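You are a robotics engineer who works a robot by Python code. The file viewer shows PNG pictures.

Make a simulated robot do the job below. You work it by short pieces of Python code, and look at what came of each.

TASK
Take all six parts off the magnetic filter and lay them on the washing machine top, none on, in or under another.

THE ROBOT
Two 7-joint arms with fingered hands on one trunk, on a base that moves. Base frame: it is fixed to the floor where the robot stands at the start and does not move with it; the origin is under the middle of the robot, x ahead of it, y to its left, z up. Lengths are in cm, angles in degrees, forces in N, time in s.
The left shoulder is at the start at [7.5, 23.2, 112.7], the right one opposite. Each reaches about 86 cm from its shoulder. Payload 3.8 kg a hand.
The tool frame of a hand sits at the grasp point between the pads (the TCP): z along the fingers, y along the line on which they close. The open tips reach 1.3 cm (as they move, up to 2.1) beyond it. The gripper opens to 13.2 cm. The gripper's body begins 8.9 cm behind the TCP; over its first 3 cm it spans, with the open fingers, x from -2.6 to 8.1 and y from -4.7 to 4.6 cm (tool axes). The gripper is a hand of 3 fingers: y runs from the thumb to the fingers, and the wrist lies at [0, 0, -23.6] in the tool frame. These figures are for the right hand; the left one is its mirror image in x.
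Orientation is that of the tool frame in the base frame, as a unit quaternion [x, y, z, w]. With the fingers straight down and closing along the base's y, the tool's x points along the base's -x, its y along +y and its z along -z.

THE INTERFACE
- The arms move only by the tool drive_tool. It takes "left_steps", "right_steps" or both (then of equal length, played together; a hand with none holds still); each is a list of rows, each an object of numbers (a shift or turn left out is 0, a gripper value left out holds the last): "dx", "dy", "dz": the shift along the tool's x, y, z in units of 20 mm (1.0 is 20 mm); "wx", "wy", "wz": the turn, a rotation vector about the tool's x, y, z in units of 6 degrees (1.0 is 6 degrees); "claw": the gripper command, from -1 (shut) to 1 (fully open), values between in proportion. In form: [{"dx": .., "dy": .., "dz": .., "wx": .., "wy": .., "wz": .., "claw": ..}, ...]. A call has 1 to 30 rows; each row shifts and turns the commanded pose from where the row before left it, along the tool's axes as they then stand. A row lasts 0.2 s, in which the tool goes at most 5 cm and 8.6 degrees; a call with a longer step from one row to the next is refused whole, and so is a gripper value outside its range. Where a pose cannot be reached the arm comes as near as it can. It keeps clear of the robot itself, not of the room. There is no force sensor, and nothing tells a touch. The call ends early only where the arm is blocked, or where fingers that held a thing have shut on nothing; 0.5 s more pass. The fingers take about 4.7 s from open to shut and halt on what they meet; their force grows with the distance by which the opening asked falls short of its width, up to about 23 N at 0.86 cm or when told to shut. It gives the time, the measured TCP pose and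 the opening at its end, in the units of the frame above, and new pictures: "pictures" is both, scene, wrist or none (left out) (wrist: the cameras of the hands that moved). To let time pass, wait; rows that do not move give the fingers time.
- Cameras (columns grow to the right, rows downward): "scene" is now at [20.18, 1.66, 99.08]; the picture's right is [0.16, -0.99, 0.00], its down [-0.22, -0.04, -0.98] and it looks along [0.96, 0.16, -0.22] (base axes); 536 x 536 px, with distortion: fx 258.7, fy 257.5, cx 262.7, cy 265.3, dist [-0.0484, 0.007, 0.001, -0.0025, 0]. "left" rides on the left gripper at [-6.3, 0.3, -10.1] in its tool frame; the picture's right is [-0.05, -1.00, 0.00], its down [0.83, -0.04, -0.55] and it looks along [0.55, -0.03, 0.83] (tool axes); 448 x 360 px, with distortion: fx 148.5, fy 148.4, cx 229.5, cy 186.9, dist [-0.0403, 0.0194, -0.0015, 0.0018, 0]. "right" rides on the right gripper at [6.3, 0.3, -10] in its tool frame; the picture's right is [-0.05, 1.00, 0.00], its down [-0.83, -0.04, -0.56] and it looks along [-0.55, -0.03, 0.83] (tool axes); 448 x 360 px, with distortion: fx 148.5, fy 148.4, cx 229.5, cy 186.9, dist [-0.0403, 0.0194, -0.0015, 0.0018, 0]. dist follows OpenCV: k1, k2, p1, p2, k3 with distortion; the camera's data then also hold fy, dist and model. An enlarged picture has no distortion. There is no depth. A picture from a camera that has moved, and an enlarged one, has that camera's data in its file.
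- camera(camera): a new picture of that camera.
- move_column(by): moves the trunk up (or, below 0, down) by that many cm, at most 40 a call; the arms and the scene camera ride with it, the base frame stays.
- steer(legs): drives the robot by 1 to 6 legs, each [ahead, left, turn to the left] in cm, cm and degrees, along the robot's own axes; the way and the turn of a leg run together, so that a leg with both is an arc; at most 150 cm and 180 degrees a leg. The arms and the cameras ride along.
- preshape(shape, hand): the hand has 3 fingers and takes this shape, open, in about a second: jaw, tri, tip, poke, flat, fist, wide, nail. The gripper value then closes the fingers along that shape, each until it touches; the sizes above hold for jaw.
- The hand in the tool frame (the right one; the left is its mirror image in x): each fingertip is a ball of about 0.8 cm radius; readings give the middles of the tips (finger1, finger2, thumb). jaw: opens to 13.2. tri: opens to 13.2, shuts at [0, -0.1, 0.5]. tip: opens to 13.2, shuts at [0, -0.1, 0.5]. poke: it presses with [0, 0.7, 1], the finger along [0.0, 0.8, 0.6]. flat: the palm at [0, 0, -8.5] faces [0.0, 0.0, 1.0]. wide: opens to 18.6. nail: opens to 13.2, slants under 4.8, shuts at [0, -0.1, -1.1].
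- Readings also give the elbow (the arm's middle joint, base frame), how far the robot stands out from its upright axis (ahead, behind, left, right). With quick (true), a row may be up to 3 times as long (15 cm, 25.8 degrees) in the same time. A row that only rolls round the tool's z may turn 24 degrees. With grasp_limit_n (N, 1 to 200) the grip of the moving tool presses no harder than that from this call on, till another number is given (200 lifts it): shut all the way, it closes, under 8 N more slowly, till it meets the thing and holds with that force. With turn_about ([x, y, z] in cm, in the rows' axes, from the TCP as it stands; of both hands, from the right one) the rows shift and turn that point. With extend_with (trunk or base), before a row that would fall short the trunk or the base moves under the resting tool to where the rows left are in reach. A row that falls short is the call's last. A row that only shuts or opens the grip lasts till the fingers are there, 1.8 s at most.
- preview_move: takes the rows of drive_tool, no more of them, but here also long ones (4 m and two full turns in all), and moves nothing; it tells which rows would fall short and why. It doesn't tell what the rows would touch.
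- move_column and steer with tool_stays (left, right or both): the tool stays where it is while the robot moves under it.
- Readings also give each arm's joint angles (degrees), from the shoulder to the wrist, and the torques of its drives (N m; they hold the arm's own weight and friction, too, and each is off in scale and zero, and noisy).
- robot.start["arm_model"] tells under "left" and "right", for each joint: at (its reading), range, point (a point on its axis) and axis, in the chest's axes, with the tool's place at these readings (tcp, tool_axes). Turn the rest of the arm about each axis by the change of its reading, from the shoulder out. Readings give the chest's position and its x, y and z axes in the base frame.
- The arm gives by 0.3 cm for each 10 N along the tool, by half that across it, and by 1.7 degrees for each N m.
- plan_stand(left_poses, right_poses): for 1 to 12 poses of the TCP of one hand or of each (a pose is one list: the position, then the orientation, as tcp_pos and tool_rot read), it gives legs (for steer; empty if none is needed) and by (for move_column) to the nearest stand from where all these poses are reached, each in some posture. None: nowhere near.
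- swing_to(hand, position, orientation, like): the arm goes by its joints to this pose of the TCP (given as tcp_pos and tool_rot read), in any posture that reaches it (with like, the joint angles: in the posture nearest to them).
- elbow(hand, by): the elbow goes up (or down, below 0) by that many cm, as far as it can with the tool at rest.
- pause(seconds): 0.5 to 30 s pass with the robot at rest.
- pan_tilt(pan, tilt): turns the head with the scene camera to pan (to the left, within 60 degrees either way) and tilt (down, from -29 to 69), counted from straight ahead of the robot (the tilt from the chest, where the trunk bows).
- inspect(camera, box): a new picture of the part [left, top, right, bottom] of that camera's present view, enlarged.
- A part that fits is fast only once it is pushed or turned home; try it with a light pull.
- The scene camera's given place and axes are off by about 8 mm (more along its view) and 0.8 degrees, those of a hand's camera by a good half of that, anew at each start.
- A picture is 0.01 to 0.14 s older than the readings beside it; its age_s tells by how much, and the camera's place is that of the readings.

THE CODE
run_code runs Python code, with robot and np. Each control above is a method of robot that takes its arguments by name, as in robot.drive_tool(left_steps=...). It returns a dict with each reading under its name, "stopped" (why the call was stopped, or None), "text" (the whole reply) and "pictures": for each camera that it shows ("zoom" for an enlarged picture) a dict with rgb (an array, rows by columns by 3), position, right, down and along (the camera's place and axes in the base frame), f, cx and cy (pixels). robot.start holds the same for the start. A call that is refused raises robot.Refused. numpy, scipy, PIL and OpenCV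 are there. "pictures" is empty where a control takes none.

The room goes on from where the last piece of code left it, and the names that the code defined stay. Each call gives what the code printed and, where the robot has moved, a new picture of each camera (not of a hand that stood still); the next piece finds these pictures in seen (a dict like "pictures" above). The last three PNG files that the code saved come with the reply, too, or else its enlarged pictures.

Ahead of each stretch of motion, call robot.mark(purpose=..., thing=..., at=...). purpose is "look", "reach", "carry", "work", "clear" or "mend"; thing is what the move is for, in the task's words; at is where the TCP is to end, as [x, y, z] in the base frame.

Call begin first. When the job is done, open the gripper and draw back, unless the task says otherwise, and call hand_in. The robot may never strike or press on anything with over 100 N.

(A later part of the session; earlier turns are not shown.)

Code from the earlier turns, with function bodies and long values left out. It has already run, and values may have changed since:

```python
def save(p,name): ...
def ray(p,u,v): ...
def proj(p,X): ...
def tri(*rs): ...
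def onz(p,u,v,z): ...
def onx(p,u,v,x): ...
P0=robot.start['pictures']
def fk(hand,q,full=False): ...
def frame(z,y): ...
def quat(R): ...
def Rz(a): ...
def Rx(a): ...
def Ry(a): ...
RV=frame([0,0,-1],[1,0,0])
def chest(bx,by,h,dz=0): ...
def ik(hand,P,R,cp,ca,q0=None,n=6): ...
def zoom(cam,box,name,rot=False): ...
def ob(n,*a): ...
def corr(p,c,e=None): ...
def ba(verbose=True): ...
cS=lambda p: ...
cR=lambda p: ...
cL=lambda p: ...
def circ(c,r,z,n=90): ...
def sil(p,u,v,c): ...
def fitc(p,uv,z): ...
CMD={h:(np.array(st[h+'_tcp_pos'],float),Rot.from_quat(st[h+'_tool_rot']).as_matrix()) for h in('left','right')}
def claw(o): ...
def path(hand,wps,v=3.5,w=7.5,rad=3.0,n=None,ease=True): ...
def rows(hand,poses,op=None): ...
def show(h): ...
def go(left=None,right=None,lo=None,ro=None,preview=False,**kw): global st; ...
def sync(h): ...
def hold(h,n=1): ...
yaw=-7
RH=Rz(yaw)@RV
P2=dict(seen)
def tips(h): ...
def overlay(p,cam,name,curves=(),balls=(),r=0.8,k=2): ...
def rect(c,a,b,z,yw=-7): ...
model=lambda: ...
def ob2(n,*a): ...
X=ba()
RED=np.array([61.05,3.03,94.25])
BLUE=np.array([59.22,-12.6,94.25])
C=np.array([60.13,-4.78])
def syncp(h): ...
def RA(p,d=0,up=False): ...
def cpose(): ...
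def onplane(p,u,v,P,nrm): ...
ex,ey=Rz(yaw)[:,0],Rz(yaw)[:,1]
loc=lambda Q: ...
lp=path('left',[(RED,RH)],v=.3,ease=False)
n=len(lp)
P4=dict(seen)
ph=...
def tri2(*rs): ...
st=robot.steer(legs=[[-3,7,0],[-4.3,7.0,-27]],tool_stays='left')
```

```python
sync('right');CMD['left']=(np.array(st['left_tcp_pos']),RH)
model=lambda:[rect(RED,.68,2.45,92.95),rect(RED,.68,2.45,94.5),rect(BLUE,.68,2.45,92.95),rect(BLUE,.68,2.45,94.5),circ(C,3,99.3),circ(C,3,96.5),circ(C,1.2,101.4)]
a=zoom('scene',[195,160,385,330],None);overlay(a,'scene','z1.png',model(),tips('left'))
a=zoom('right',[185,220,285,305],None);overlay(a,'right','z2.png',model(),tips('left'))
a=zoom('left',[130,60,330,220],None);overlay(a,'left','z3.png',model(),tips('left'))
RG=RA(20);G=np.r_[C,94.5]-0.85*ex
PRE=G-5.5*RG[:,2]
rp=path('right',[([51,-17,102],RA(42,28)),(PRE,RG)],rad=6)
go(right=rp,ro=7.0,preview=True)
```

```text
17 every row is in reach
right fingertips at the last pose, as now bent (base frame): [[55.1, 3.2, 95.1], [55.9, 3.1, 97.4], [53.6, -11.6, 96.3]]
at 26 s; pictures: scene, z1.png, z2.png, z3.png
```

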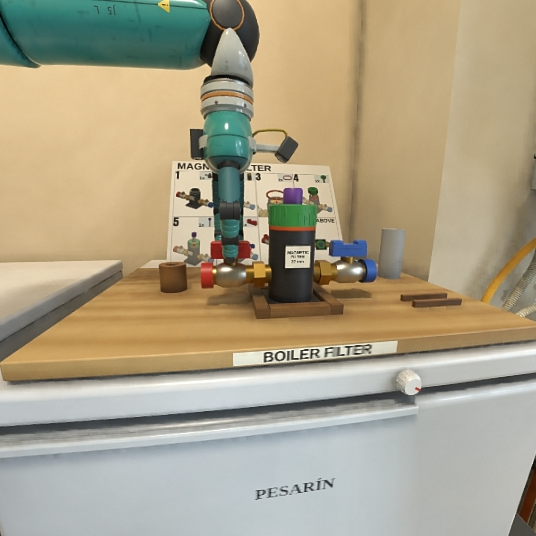

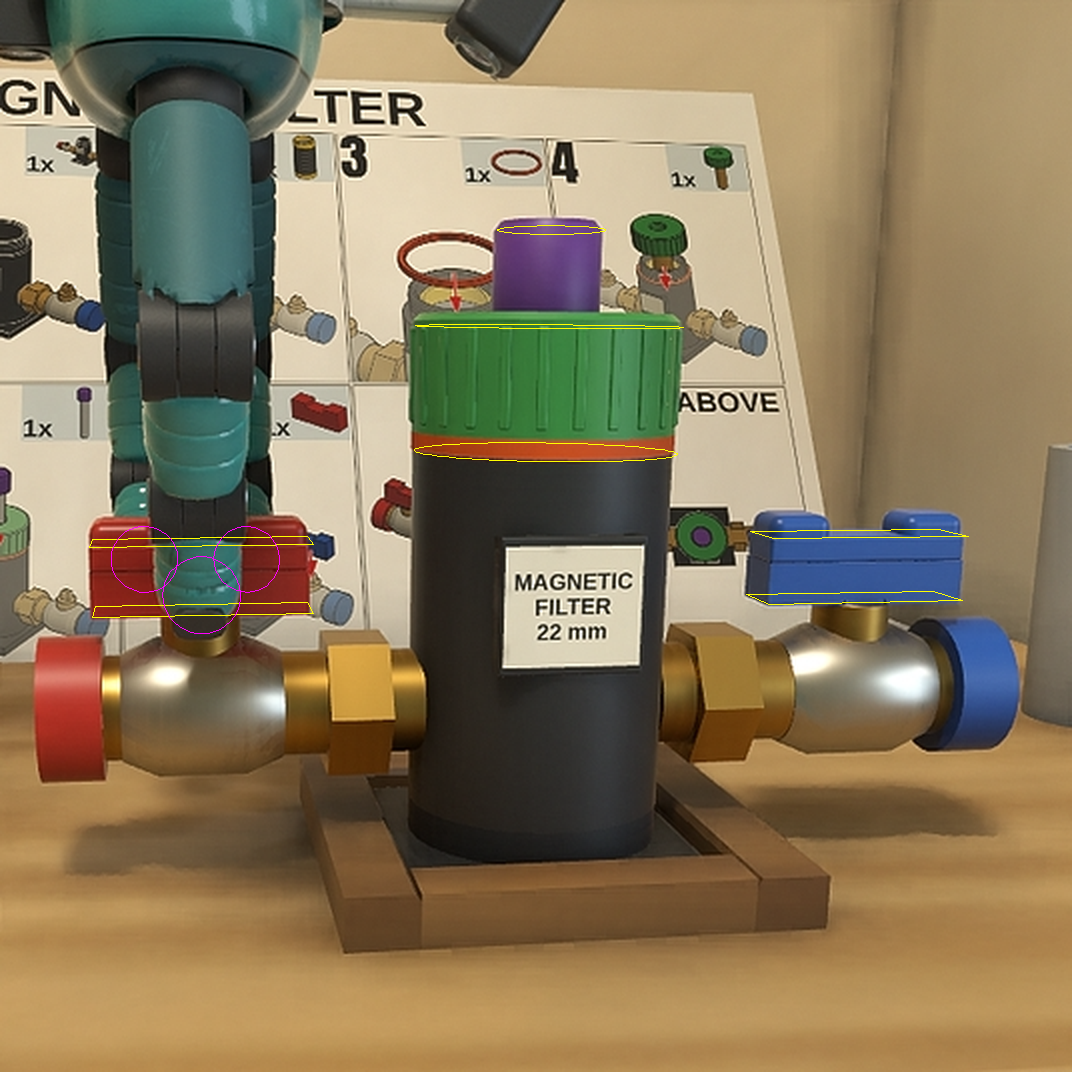

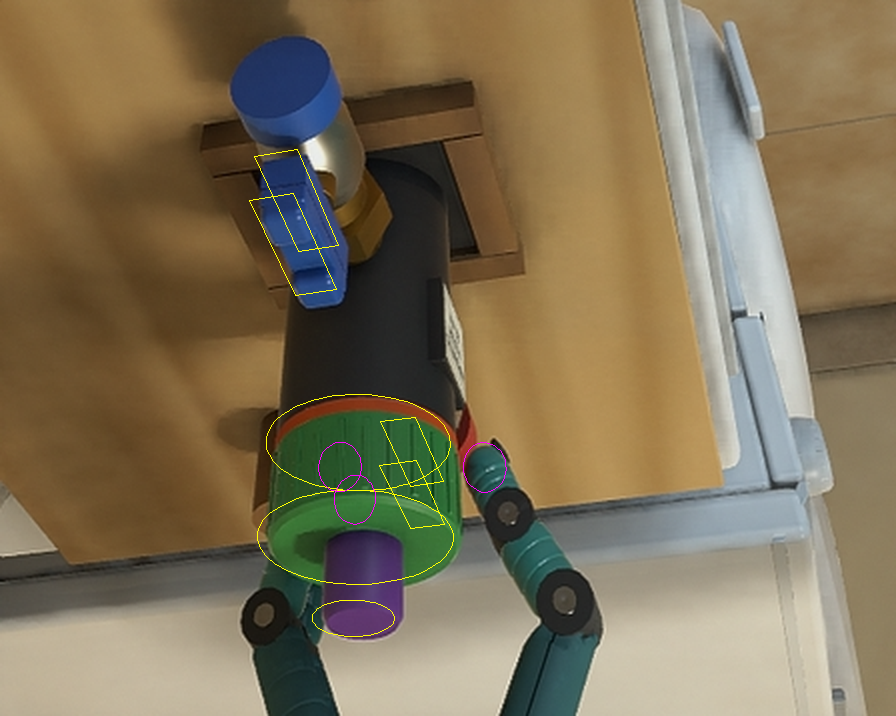

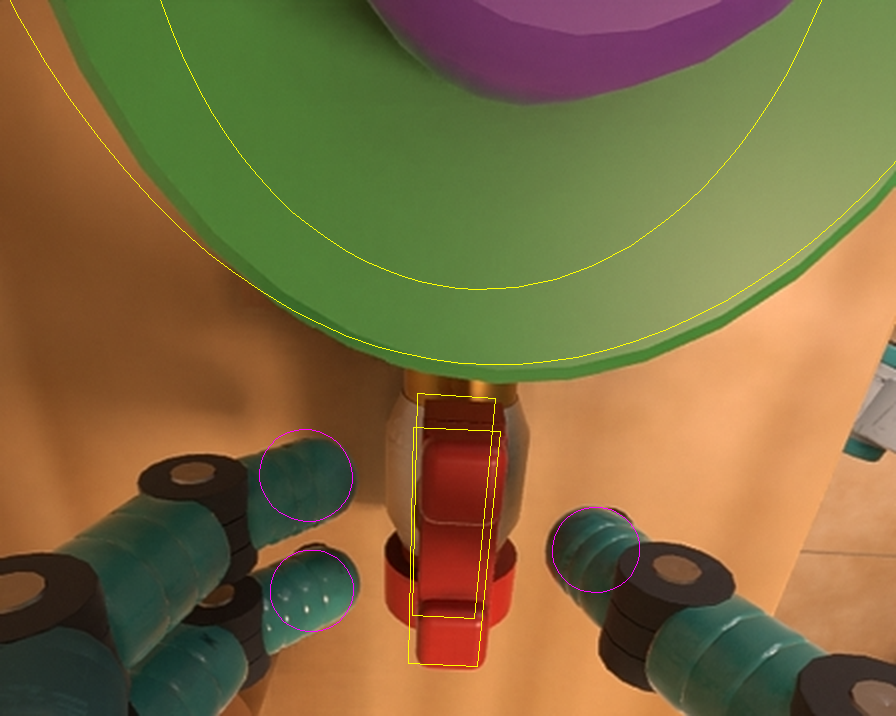

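```python
C=np.array([59.98,-4.74]);RED=np.array([60.92,3.07,94.25]);BLUE=np.array([59.05,-12.55,94.25]);C3=np.r_[C,0]
G=np.r_[C,94.5]-0.8*ex;PRE=G-5.5*RG[:,2]
RRED=Rz(yaw)@Rx(-8)@RV;REDG=RED+0.35*ey+[0,0,0.05]
robot.mark(purpose='reach',thing='magnetic filter body',at=G.tolist())
rp=path('right',[([51,-17,102],RA(42,28)),(PRE,RG)],rad=6)
lp=path('left',[(REDG,RRED)],n=6)
go(left=lp,right=rp,lo=2.2,ro=6.9)
a=zoom('scene',[195,160,385,330],None);overlay(a,'scene','z1.png',model(),np.r_[tips('left'),tips('right')])
a=zoom('right',[110,80,350,272],None);overlay(a,'right','z2.png',model(),np.r_[tips('left'),tips('right'),tips('right')+5.5*RG[:,2]])
```

```text
left t 29.9 tcp [61.01, 3.44, 94.3] cmd [60.96  3.42 94.3 ] rot err [-0.2  0.1 -0.2] open 2.22 
  q [108.6, 64.9, -70.7, 107.3, -80.6, 83.9, -92.2] tq [15.47, 5.25, 4.75, -0.36, -0.02, -0.15, -0.04] 
  tips [[-1.13, 1.91, 0.47], [1.15, 1.9, 0.49], [0.06, -1.94, 0.39]] elbow [61.19, 36.42, 116.43] chest [14.27, 13.63, 110.76] stopped: None
right t 29.9 tcp [54.16, -4.16, 96.46] cmd [54.06 -4.01 96.38] rot err [ 0.  -0.   0.2] open 6.87 
  q [74.7, 33.0, -60.2, 140.0, -3.3, -99.5, -21.3] tq [12.42, 2.19, 4.16, 3.04, -1.09, 0.2, -0.02] 
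  tips [[1.17, 4.16, 0.44], [-1.25, 4.18, 0.52], [-0.03, -4.41, 0.48]] elbow [27.03, -29.04, 94.0] chest [14.27, 13.63, 110.76] stopped: None
at 30 s; pictures: scene, right, left, z1.png, z2.png
```

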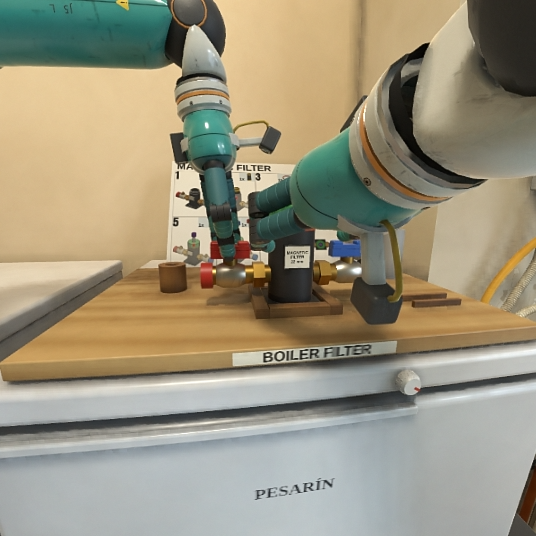

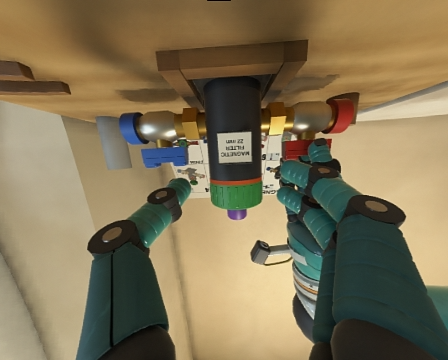

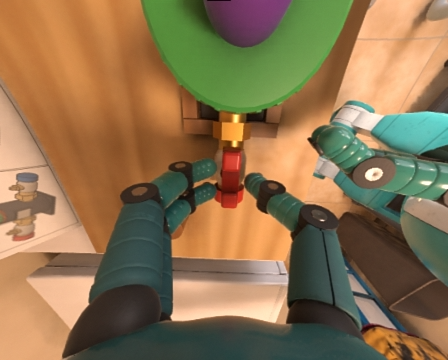

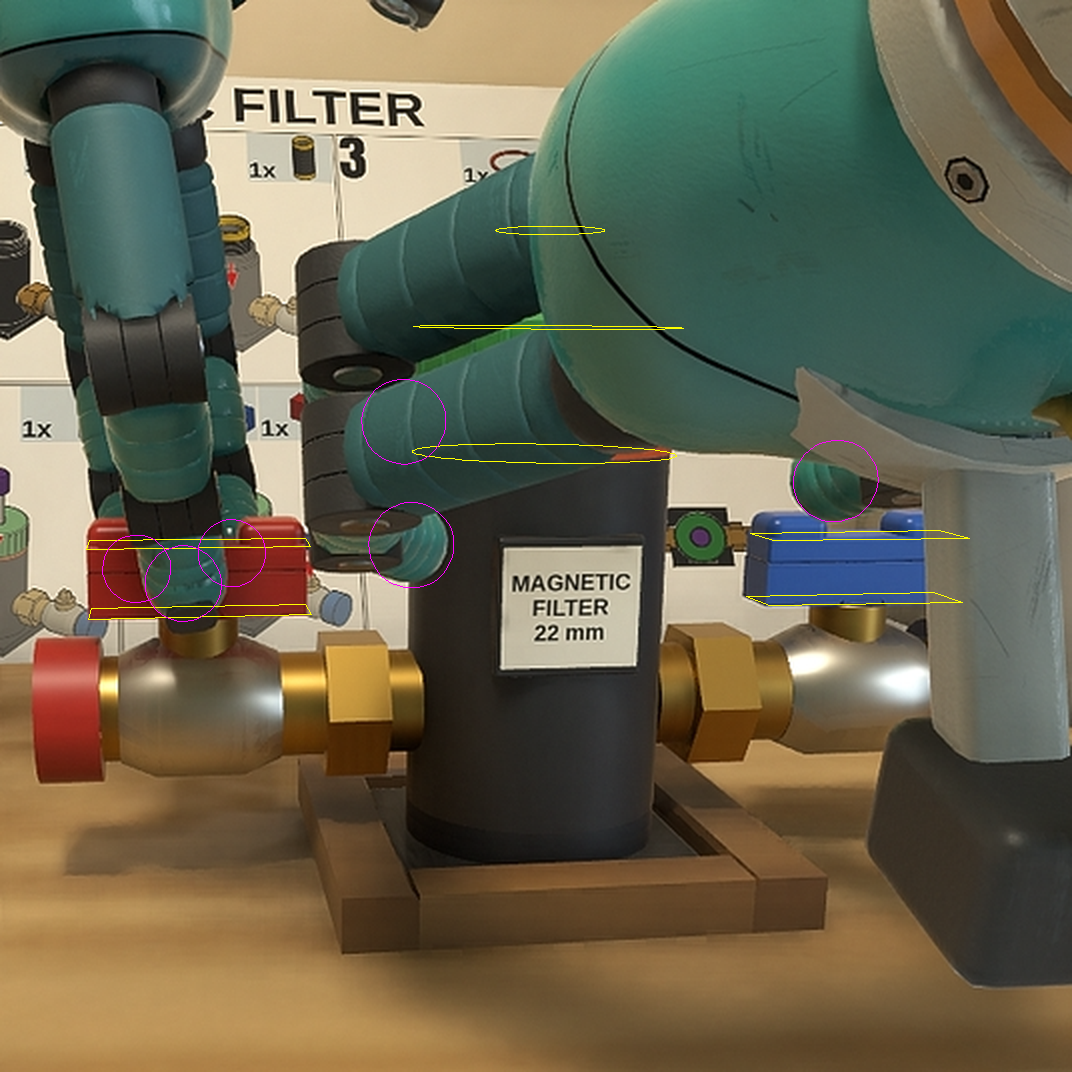

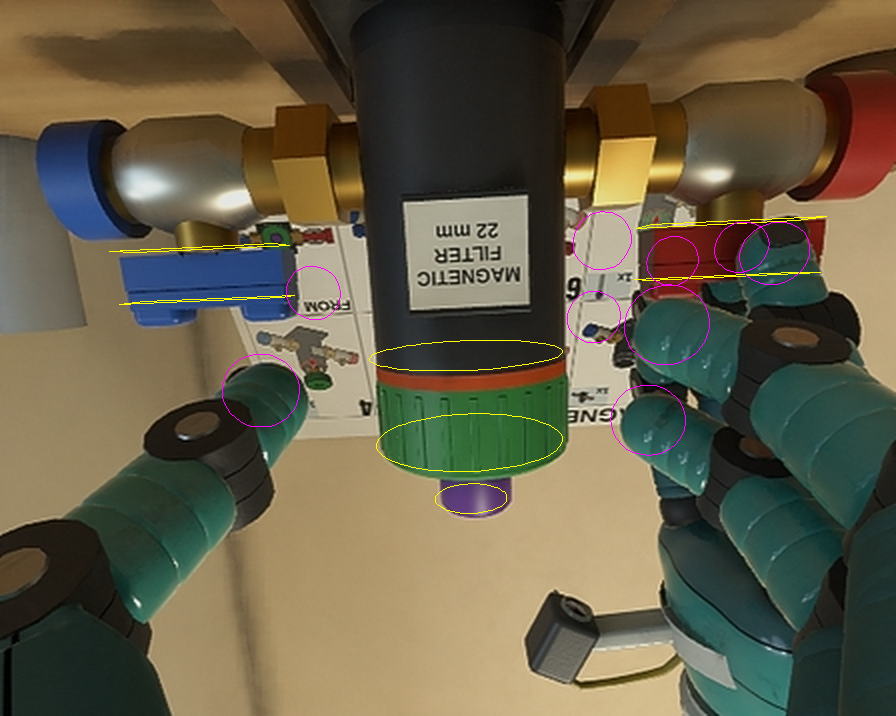

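```python
syncp('right');G=np.r_[C,94.55]-0.8*ex+0.15*ey
rp=path('right',[(G,RG)],v=1.5);n=len(rp)
go(right=rp+[rp[-1]],ro={0:6.55,n:0})
a=zoom('scene',[195,160,385,330],None);overlay(a,'scene','z1.png',model(),np.r_[tips('left'),tips('right')])
print([loc(t) for t in tips('right')]);save(robot.camera(camera='left')['pictures']['left'],'z2.png')
```

```text
right t 32.9 tcp [59.19, -4.49, 94.51] cmd [59.2  -4.49 94.55] rot err [ 0.  -0.1  0.2] open 5.11 
  q [74.9, 32.4, -59.9, 129.4, -3.1, -89.5, -21.0] tq [12.78, 2.37, 4.89, 4.54, -0.98, 0.76, 0.05] 
  tips [[1.15, 3.2, 0.45], [-1.22, 3.4, 0.51], [-0.01, -3.37, 0.34]] elbow [27.19, -28.52, 94.02] chest [14.28, 13.62, 110.76] stopped: None
[array([-0.79,  3.35, 93.28]), array([7.000e-02, 3.550e+00, 9.549e+01]), array([-0.48, -3.22, 94.4 ])]
at 33 s; pictures: scene, right, z1.png, z2.png
```

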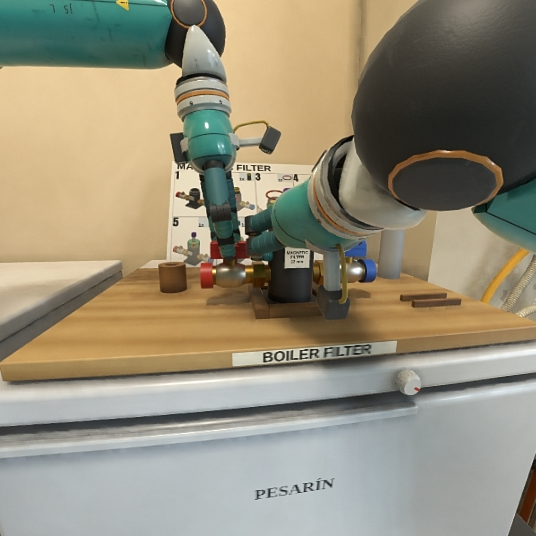

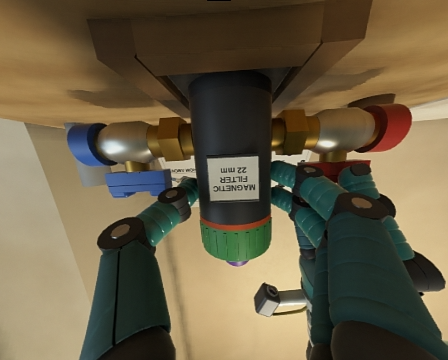

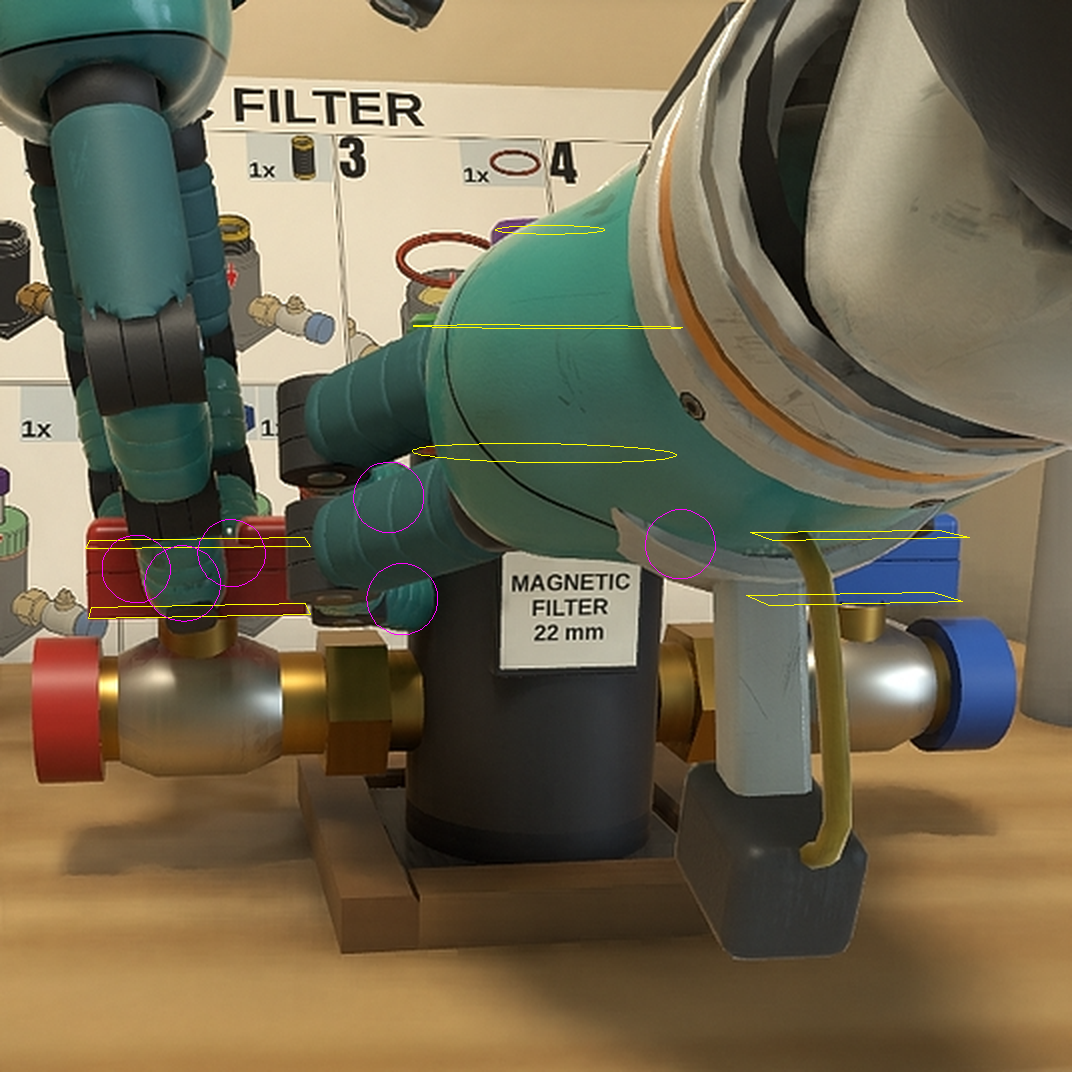

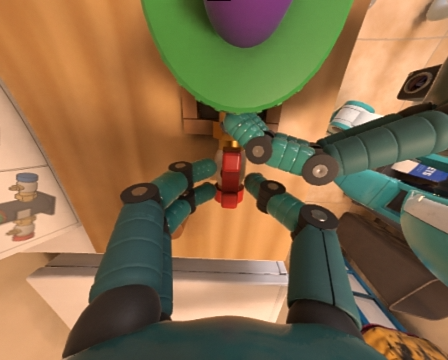

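```python
robot.mark(purpose='work',thing='red handle',at=(REDG+[0,0,1.5]).tolist())
go(left=hold('left'),lo=0,grasp_limit_n=200)
go(left=path('left',[(REDG+[0,0,1.2],RRED)],v=.3,ease=False),right=path('right',[(G+[0,0,-.35],RG)],n=2,ease=False))
zoom('scene',[185,190,325,330],'z1.png');zoom('right',[250,100,420,236],'z2.png');
```

```text
left t 34.2 tcp [61.19, 3.39, 94.26] cmd [60.96  3.42 94.3 ] rot err [-0.2  0.1 -0.2] open 1.06 
  q [108.6, 64.9, -70.7, 107.4, -80.6, 83.8, -92.2] tq [16.27, 5.29, 5.0, -0.42, -0.12, -0.13, -0.01] 
  tips [[-1.22, 1.36, 0.49], [1.18, 1.31, 0.48], [0.02, -1.14, 0.39]] elbow [60.79, 36.56, 115.99] chest [14.4, 13.68, 110.64] stopped: None
left t 35.5 tcp [61.02, 3.45, 95.66] cmd [60.96  3.42 95.5 ] rot err [-0.2  0.1 -0.2] open 1.06 
  q [109.6, 64.9, -70.0, 106.9, -79.5, 85.2, -92.3] tq [15.97, 5.36, 4.75, -0.44, -0.02, -0.14, -0.03] 
  tips [[-1.22, 1.36, 0.49], [1.18, 1.31, 0.48], [0.02, -1.14, 0.39]] elbow [61.12, 36.65, 116.76] chest [14.37, 13.69, 110.65] stopped: None
right t 35.5 tcp [59.21, -4.45, 94.48] cmd [59.2  -4.49 94.2 ] rot err [-0.  -0.3  0. ] open 5.1 
  q [74.7, 32.3, -60.2, 129.3, -3.8, -89.3, -20.9] tq [10.52, 2.33, 3.3, 3.84, 0.35, 0.65, 0.07] 
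  tips [[1.15, 3.2, 0.45], [-1.22, 3.4, 0.51], [0.03, -3.46, 0.33]] elbow [27.03, -28.6, 94.02] chest [14.37, 13.69, 110.65] stopped: None
at 35 s; pictures: scene, left, z1.png, z2.png
```

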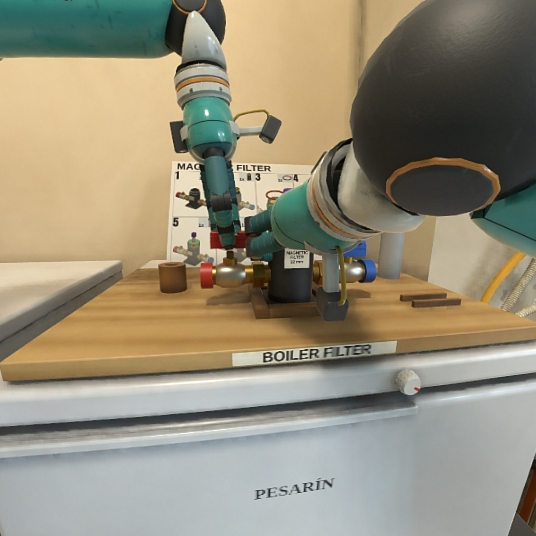

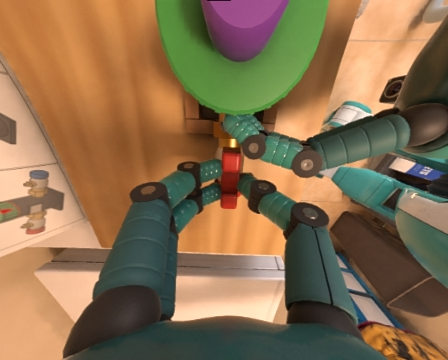

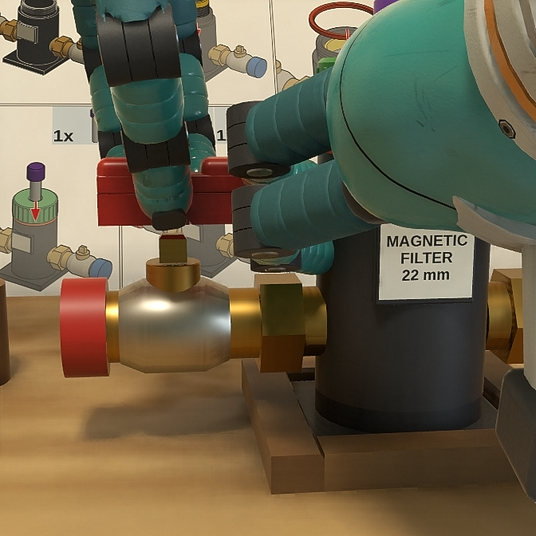

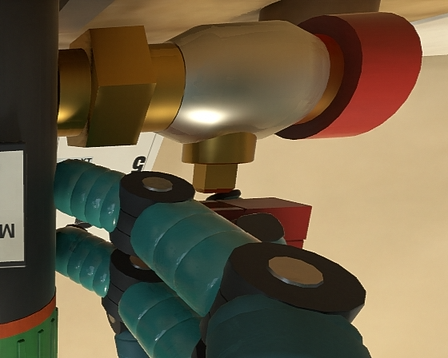

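```python
robot.mark(purpose='look',thing='washing machine top',at=st['left_tcp_pos'])
st=robot.pan_tilt(pan=38,tilt=12);P5=st['pictures']['scene'];print(st['head pan, tilt'],st['stopped']);save(P5,'z1.png')
lp=path('left',[([61.3,6,99],RRED),([60.5,36,96],RRED),([60.5,40,88.5],RRED)],rad=4)
go(lp,preview=True)
```

```text
[38.1, 12.0] None
15 every row is in reach
left fingertips at the last pose, as now bent (base frame): [[61.7, 38.6, 88.3], [62.0, 41.0, 88.0], [59.4, 40.1, 88.3]]
at 37 s; pictures: scene, z1.png
```

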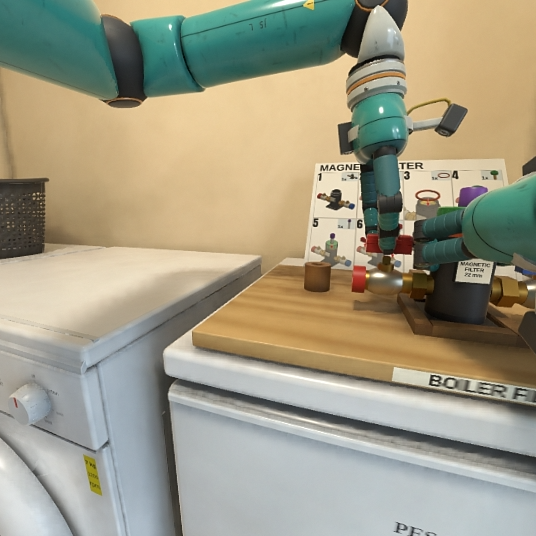

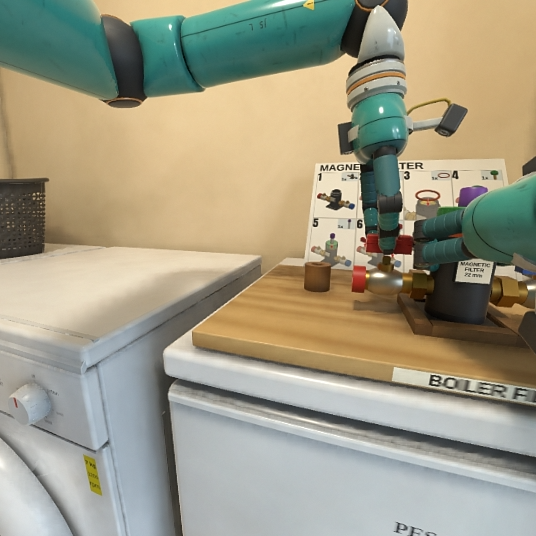

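```python
robot.mark(purpose='carry',thing='red handle',at=[60.5,40,86.4])
go(lp)
W6=zoom('scene',[50,250,170,370],'z1.png');L4=zoom('left',[180,40,400,216],'z2.png')
print(proj(cL(L4),[X['wstrip']]))
```

```text
left t 40.2 tcp [60.63, 40.04, 88.63] cmd [60.5 40.  88.5] rot err [ 0.3  0.1 -0.2] open 1.07 
  q [89.7, 127.5, -84.9, 125.9, -70.3, 62.6, -144.9] tq [2.87, 6.98, 3.97, -0.54, 0.02, -0.11, -0.01] 
  tips [[-1.18, 1.22, 0.38], [1.14, 1.2, 0.47], [-0.03, -1.27, 0.4]] elbow [39.4, 60.77, 122.99] chest [14.28, 13.51, 110.74] stopped: None
[[313.57595996 116.83918013]]
at 40 s; pictures: scene, left, z1.png, z2.png
```

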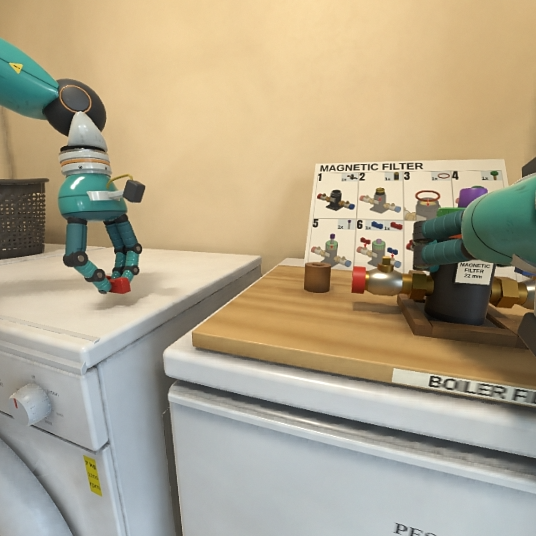

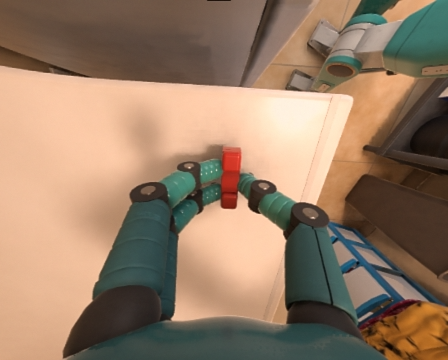

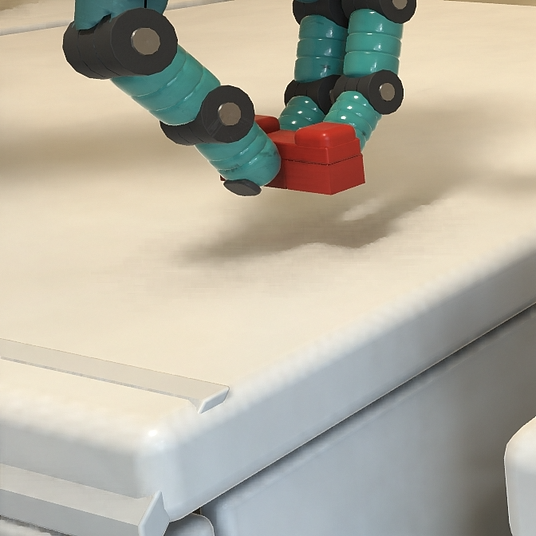

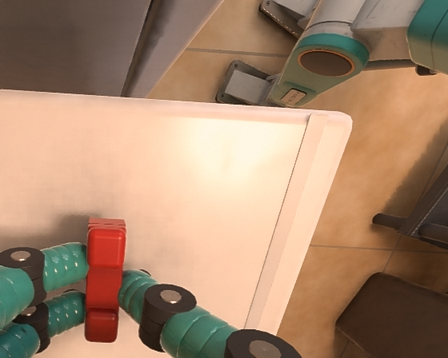

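```python
print(tri(ray(cS(W6),229,388),ray(cL(L4),309,117)))
print(tri(ray(cS(W6),331,195),ray(cL(L4),124,218)),tri(ray(cS(W6),365,181),ray(cL(L4),90,217)))
```

```text
(array([51.45, 34.16, 84.95]), array([0.06, 0.06]))
(array([59.44, 37.32, 87.3 ]), array([0.1, 0.1])) (array([60.8 , 37.15, 87.37]), array([0.07, 0.07]))
at 40 s; pictures: none, as the robot has not moved
```

```python
ZW=84.95
lp=path('left',[([60.5,40,86.25],RRED)],v=1.2);n=len(lp)
go(lp+[lp[-1]],lo={n:3.2})
zoom('scene',[60,260,180,350],'z1.png');
```

```text
left t 42.5 tcp [60.53, 40.08, 86.53] cmd [60.5  40.   86.25] rot err [ 0.4 -0.  -0.2] open 3.55 
  q [87.7, 125.9, -86.8, 126.1, -72.6, 58.7, -144.0] tq [2.97, 6.66, 3.34, -0.45, -0.06, -0.07, -0.01] 
  tips [[-1.21, 2.39, 0.47], [1.13, 2.83, 0.53], [-0.03, -2.53, 0.44]] elbow [40.17, 60.62, 122.97] chest [14.25, 13.5, 110.75] stopped: None
at 42 s; pictures: scene, left, z1.png
```

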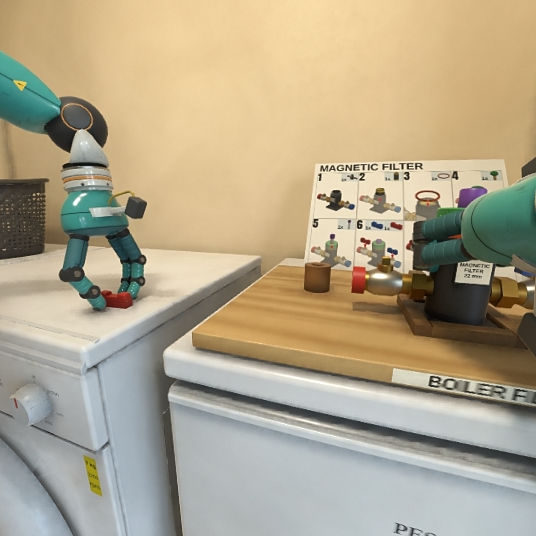

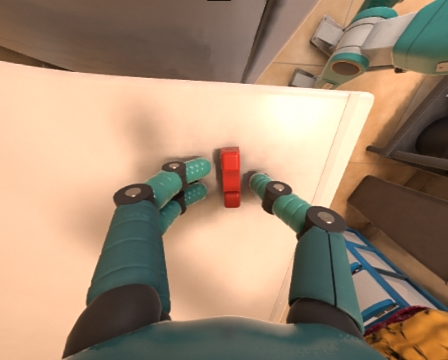

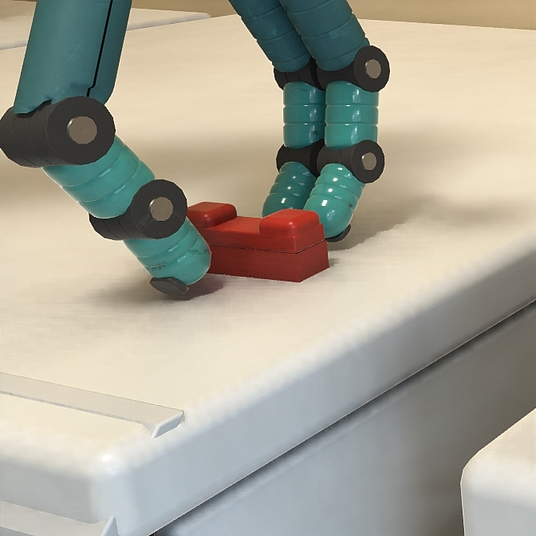

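```python
BG=BLUE-0.25*ey+[0,0,0.15]
robot.mark(purpose='reach',thing='blue handle',at=BG.tolist())
lp=path('left',[([60.5,40,92],RRED),([62,12,106],RH),([60.3,-12.9,106.5],RH),(BG+[0,0,3.5],RH)],rad=4,v=4)
go(lp,preview=True)
go(lp,lo=3.0)
a=zoom('left',[130,90,330,250],None);overlay(a,'left','z1.png',model(),tips('left'))
a=zoom('right',[60,130,240,274],None);overlay(a,'right','z2.png',model(),tips('left'))
```

```text
20 every row is in reach
left fingertips at the last pose, as now bent (base frame): [[61.2, -14.3, 97.5], [61.9, -11.9, 97.5], [56.5, -12.5, 97.6]]
left t 46.9 tcp [59.06, -12.8, 98.03] cmd [ 59.02 -12.8   97.9 ] rot err [ 0.2 -0.2  0.2] open 3.06 
  q [121.9, 30.4, -74.9, 67.6, -80.3, 95.5, -95.0] tq [19.52, 6.6, 4.26, -0.45, 0.03, -0.03, -0.08] 
  tips [[-1.19, 2.31, 0.55], [1.18, 2.22, 0.44], [-0.03, -2.44, 0.37]] elbow [56.95, 16.83, 118.36] chest [14.27, 13.51, 110.77] stopped: None
at 47 s; pictures: scene, left, z1.png, z2.png
```

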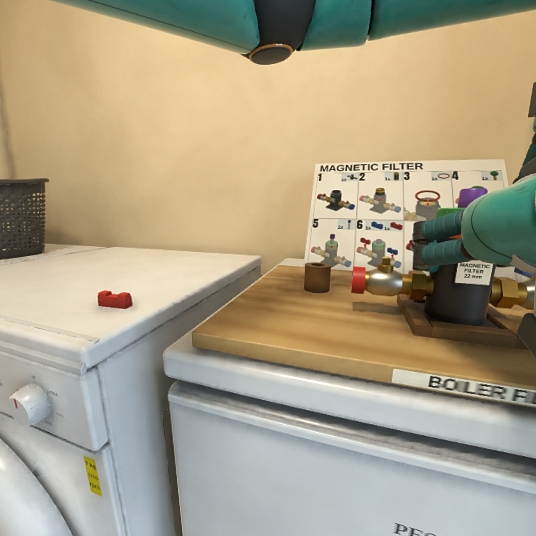

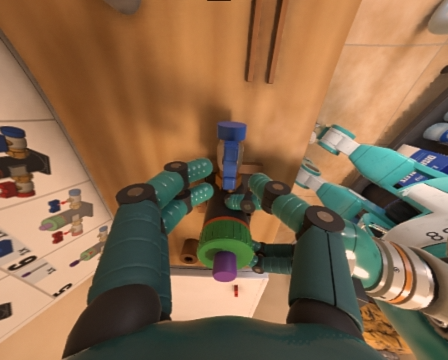

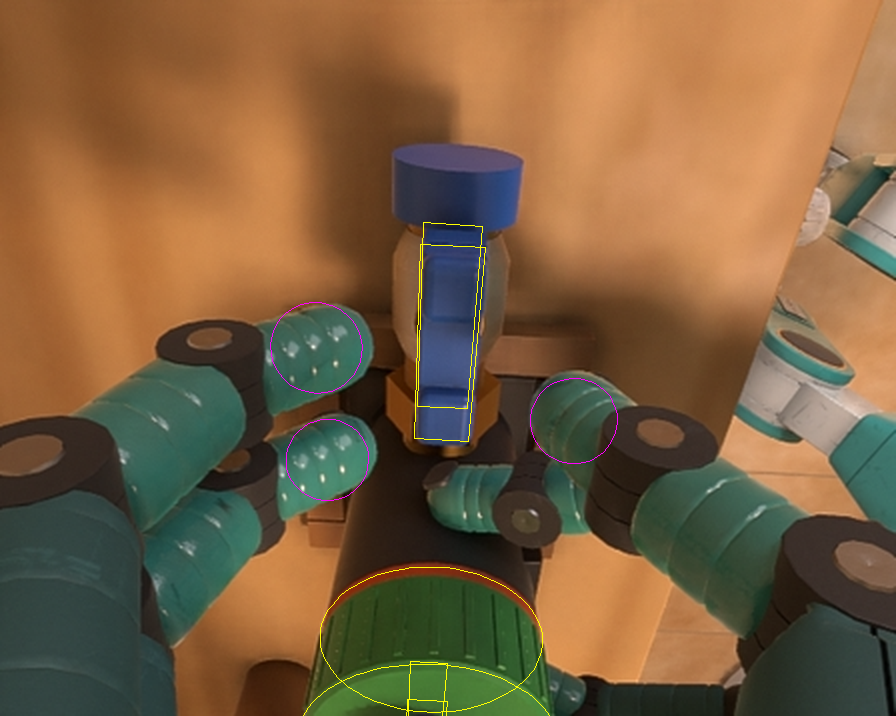

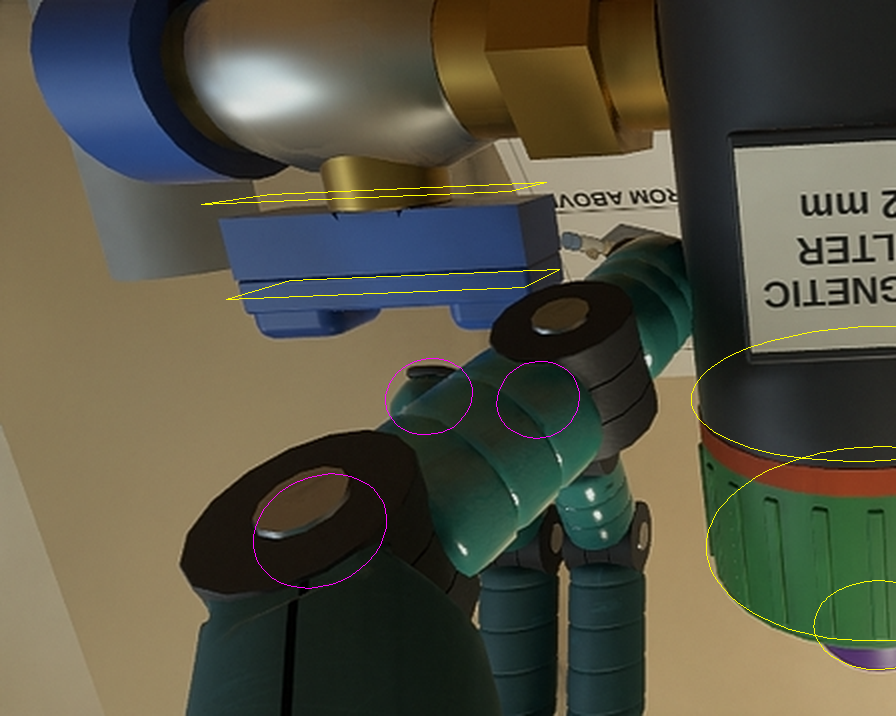

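```python
BG=np.array([58.98,-12.85,94.35])
lp=path('left',[(BG,RH)],v=1.5);n=len(lp)
go(lp+[lp[-1]],lo={0:2.2,n:0})
robot.mark(purpose='work',thing='blue handle',at=(BG+[0,0,1.5]).tolist())
go(path('left',[(BG+[0,0,1.4],RH)],v=.35,ease=False))
zoom('right',[60,110,240,254],'z2.png');zoom('left',[130,110,330,270],'z1.png');
```

```text
left t 49.4 tcp [58.93, -12.86, 94.47] cmd [ 58.98 -12.85  94.35] rot err [ 0.1 -0.1  0.2] open 1.15 
  q [118.8, 30.1, -76.1, 69.4, -82.3, 92.4, -94.1] tq [20.31, 6.31, 4.56, -0.12, 0.04, -0.07, -0.01] 
  tips [[-1.21, 1.25, 0.53], [1.29, 1.25, 0.41], [0.05, -1.23, 0.33]] elbow [57.42, 16.96, 116.38] chest [14.28, 13.51, 110.77] stopped: None
left t 50.7 tcp [58.9, -12.8, 95.93] cmd [ 58.98 -12.85  95.75] rot err [ 0.1 -0.1  0.2] open 1.14 
  q [120.0, 30.2, -75.5, 68.7, -81.5, 93.7, -94.4] tq [20.25, 5.62, 4.24, -0.68, -0.01, 0.04, -0.07] 
  tips [[-1.21, 1.25, 0.53], [1.2, 1.23, 0.51], [0.05, -1.23, 0.33]] elbow [57.14, 17.03, 117.18] chest [14.27, 13.51, 110.77] stopped: None
at 51 s; pictures: scene, left, z2.png, z1.png
```

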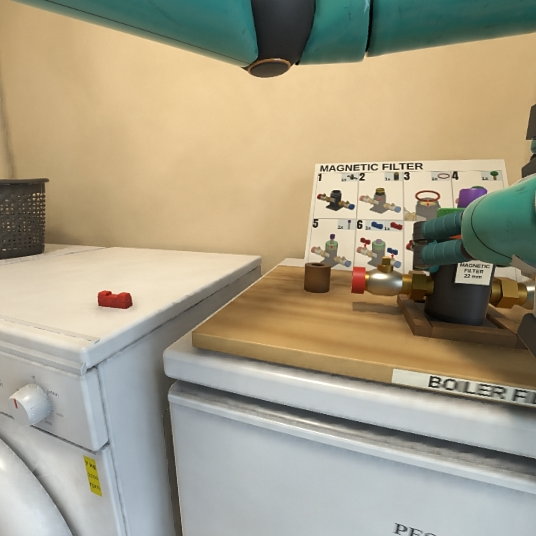

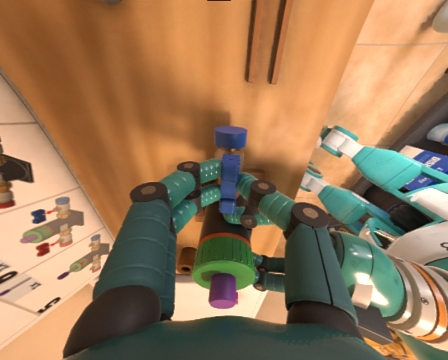

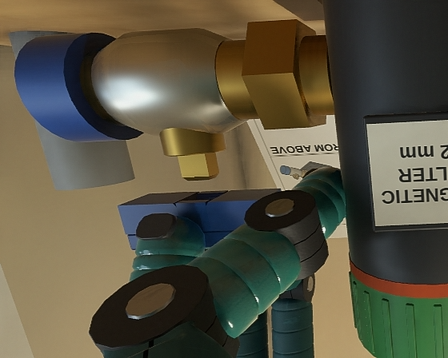

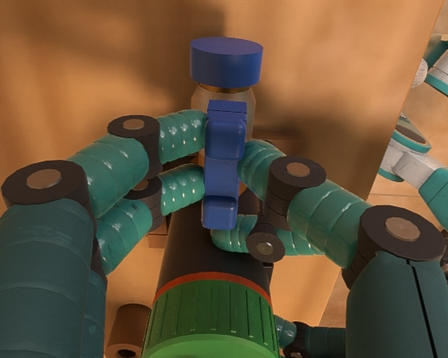

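```python
robot.mark(purpose='carry',thing='blue handle',at=[68,39.2,86.4])
lp=path('left',[([60.3,-13,107],RH),([63,10,106],RH),([68,39.2,95],RH),([68,39.2,87.4],RH)],rad=4,v=4)
lp+=[(np.array([68,39.2,z]),RH) for z in(86.7,86.35)];n=len(lp)
go(lp+[lp[-1]],lo={n:3.4})
zoom('scene',[90,250,210,340],'z1.png');
```

```text
left t 56.5 tcp [67.96, 39.16, 86.51] cmd [68.   39.2  86.35] rot err [ 0.1 -0.1  0.2] open 3.55 
  q [85.7, 112.7, -78.0, 113.1, -78.3, 69.6, -138.9] tq [6.64, 8.46, 4.3, -0.73, 0.01, -0.02, -0.03] 
  tips [[-1.16, 2.45, 0.53], [1.21, 2.44, 0.46], [0.03, -2.56, 0.35]] elbow [46.68, 58.18, 120.11] chest [14.43, 13.61, 110.43] stopped: None
at 56 s; pictures: scene, left, z1.png
```

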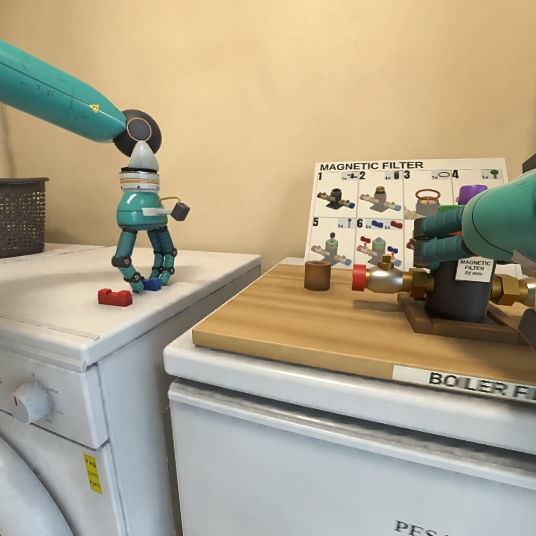

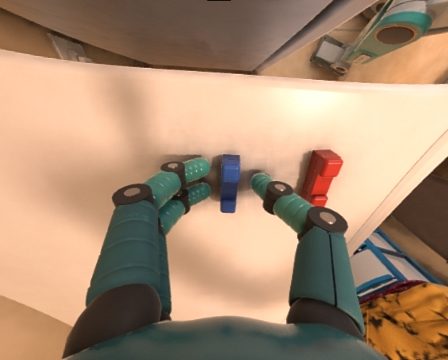

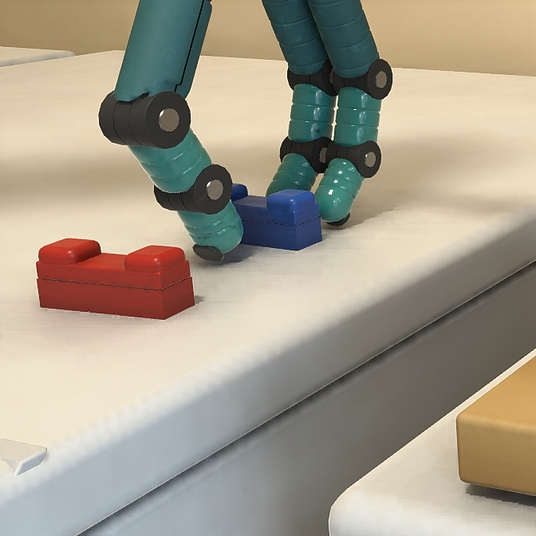

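```python
show('right')
robot.mark(purpose='clear',thing='blue handle',at=[67.5,37,94])
go(path('left',[([68,39.2,90.5],RH),([67.5,37,94],Rz(yaw)@Rx(-6)@RV)]))
RM=Rz(yaw)@Rx(-55)@RV;MG=np.r_[C,100.65]-0.45*RM[:,2]
robot.mark(purpose='reach',thing='magnet',at=MG.tolist())
st=robot.preshape(shape='tip',hand='left');show('left')
lp=path('left',[([61,8,108],RM),(MG-4*RM[:,2]+[0,0,.5],RM)],rad=4,v=3)
go(lp,lo=4.4)
model=lambda:[circ(C,3,99.4),circ(C,3,96.6),circ(C,1.2,101.5),circ(C,1.2,99.6)]
a=zoom('left',[130,90,330,250],None);overlay(a,'left','z1.png',model(),tips('left'))
a=zoom('scene',[350,110,510,270],None);overlay(a,'scene','z2.png',model(),tips('left'))
```

```text
right t 56.5 tcp [59.01, -4.42, 94.45] cmd [59.2  -4.49 94.2 ] rot err [-0.  -0.3  0. ] open 5.08 
  q [74.9, 32.2, -60.0, 129.5, -3.7, -89.5, -21.0] tq [10.89, 1.85, 3.11, 3.39, 0.47, 0.41, 0.01] 
  tips [[1.15, 3.2, 0.45], [-1.22, 3.4, 0.51], [0.03, -3.46, 0.33]] elbow [27.33, -28.43, 93.44] chest [14.43, 13.61, 110.43] stopped: None
left t 58.1 tcp [67.35, 37.11, 94.13] cmd [67.5 37.  94. ] rot err [-0.1  0.4 -0.2] open 3.55 
  q [90.5, 116.1, -70.7, 111.7, -67.7, 78.0, -142.1] tq [6.06, 6.89, 4.34, -1.05, 0.04, -0.08, -0.01] 
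  tips [[-1.16, 2.45, 0.53], [1.21, 2.44, 0.46], [0.03, -2.56, 0.35]] elbow [45.32, 58.87, 121.39] chest [14.43, 13.61, 110.43] stopped: None
left t 59.0 tcp [67.36, 37.11, 94.11] cmd [67.5 37.  94. ] rot err [-0.1  0.4 -0.2] open 13.13 
  q [90.5, 116.1, -70.7, 111.7, -67.7, 78.0, -142.1] tq [6.06, 7.43, 4.37, -0.99, 0.07, -0.08, -0.03] 
  tips [[-1.22, 7.17, 0.64], [1.14, 7.23, 0.63], [-0.02, -7.3, 0.54]] elbow [45.32, 58.87, 121.39] chest [14.43, 13.61, 110.43] stopped: None
left t 63.4 tcp [60.5, -1.1, 103.92] cmd [ 60.42  -1.12 103.7 ] rot err [-0.   0.2 -0.3] open 4.38 
  q [102.4, 85.2, -68.4, 118.1, -61.2, 36.3, -111.4] tq [12.03, 5.72, 4.87, -0.76, 0.26, -0.47, -0.07] 
  tips [[-1.25, 3.0, 0.53], [1.2, 2.97, 0.64], [-0.02, -2.98, 0.37]] elbow [57.19, 47.65, 117.27] chest [14.42, 13.61, 110.46] stopped: None
at 63 s; pictures: scene, left, z1.png, z2.png
```

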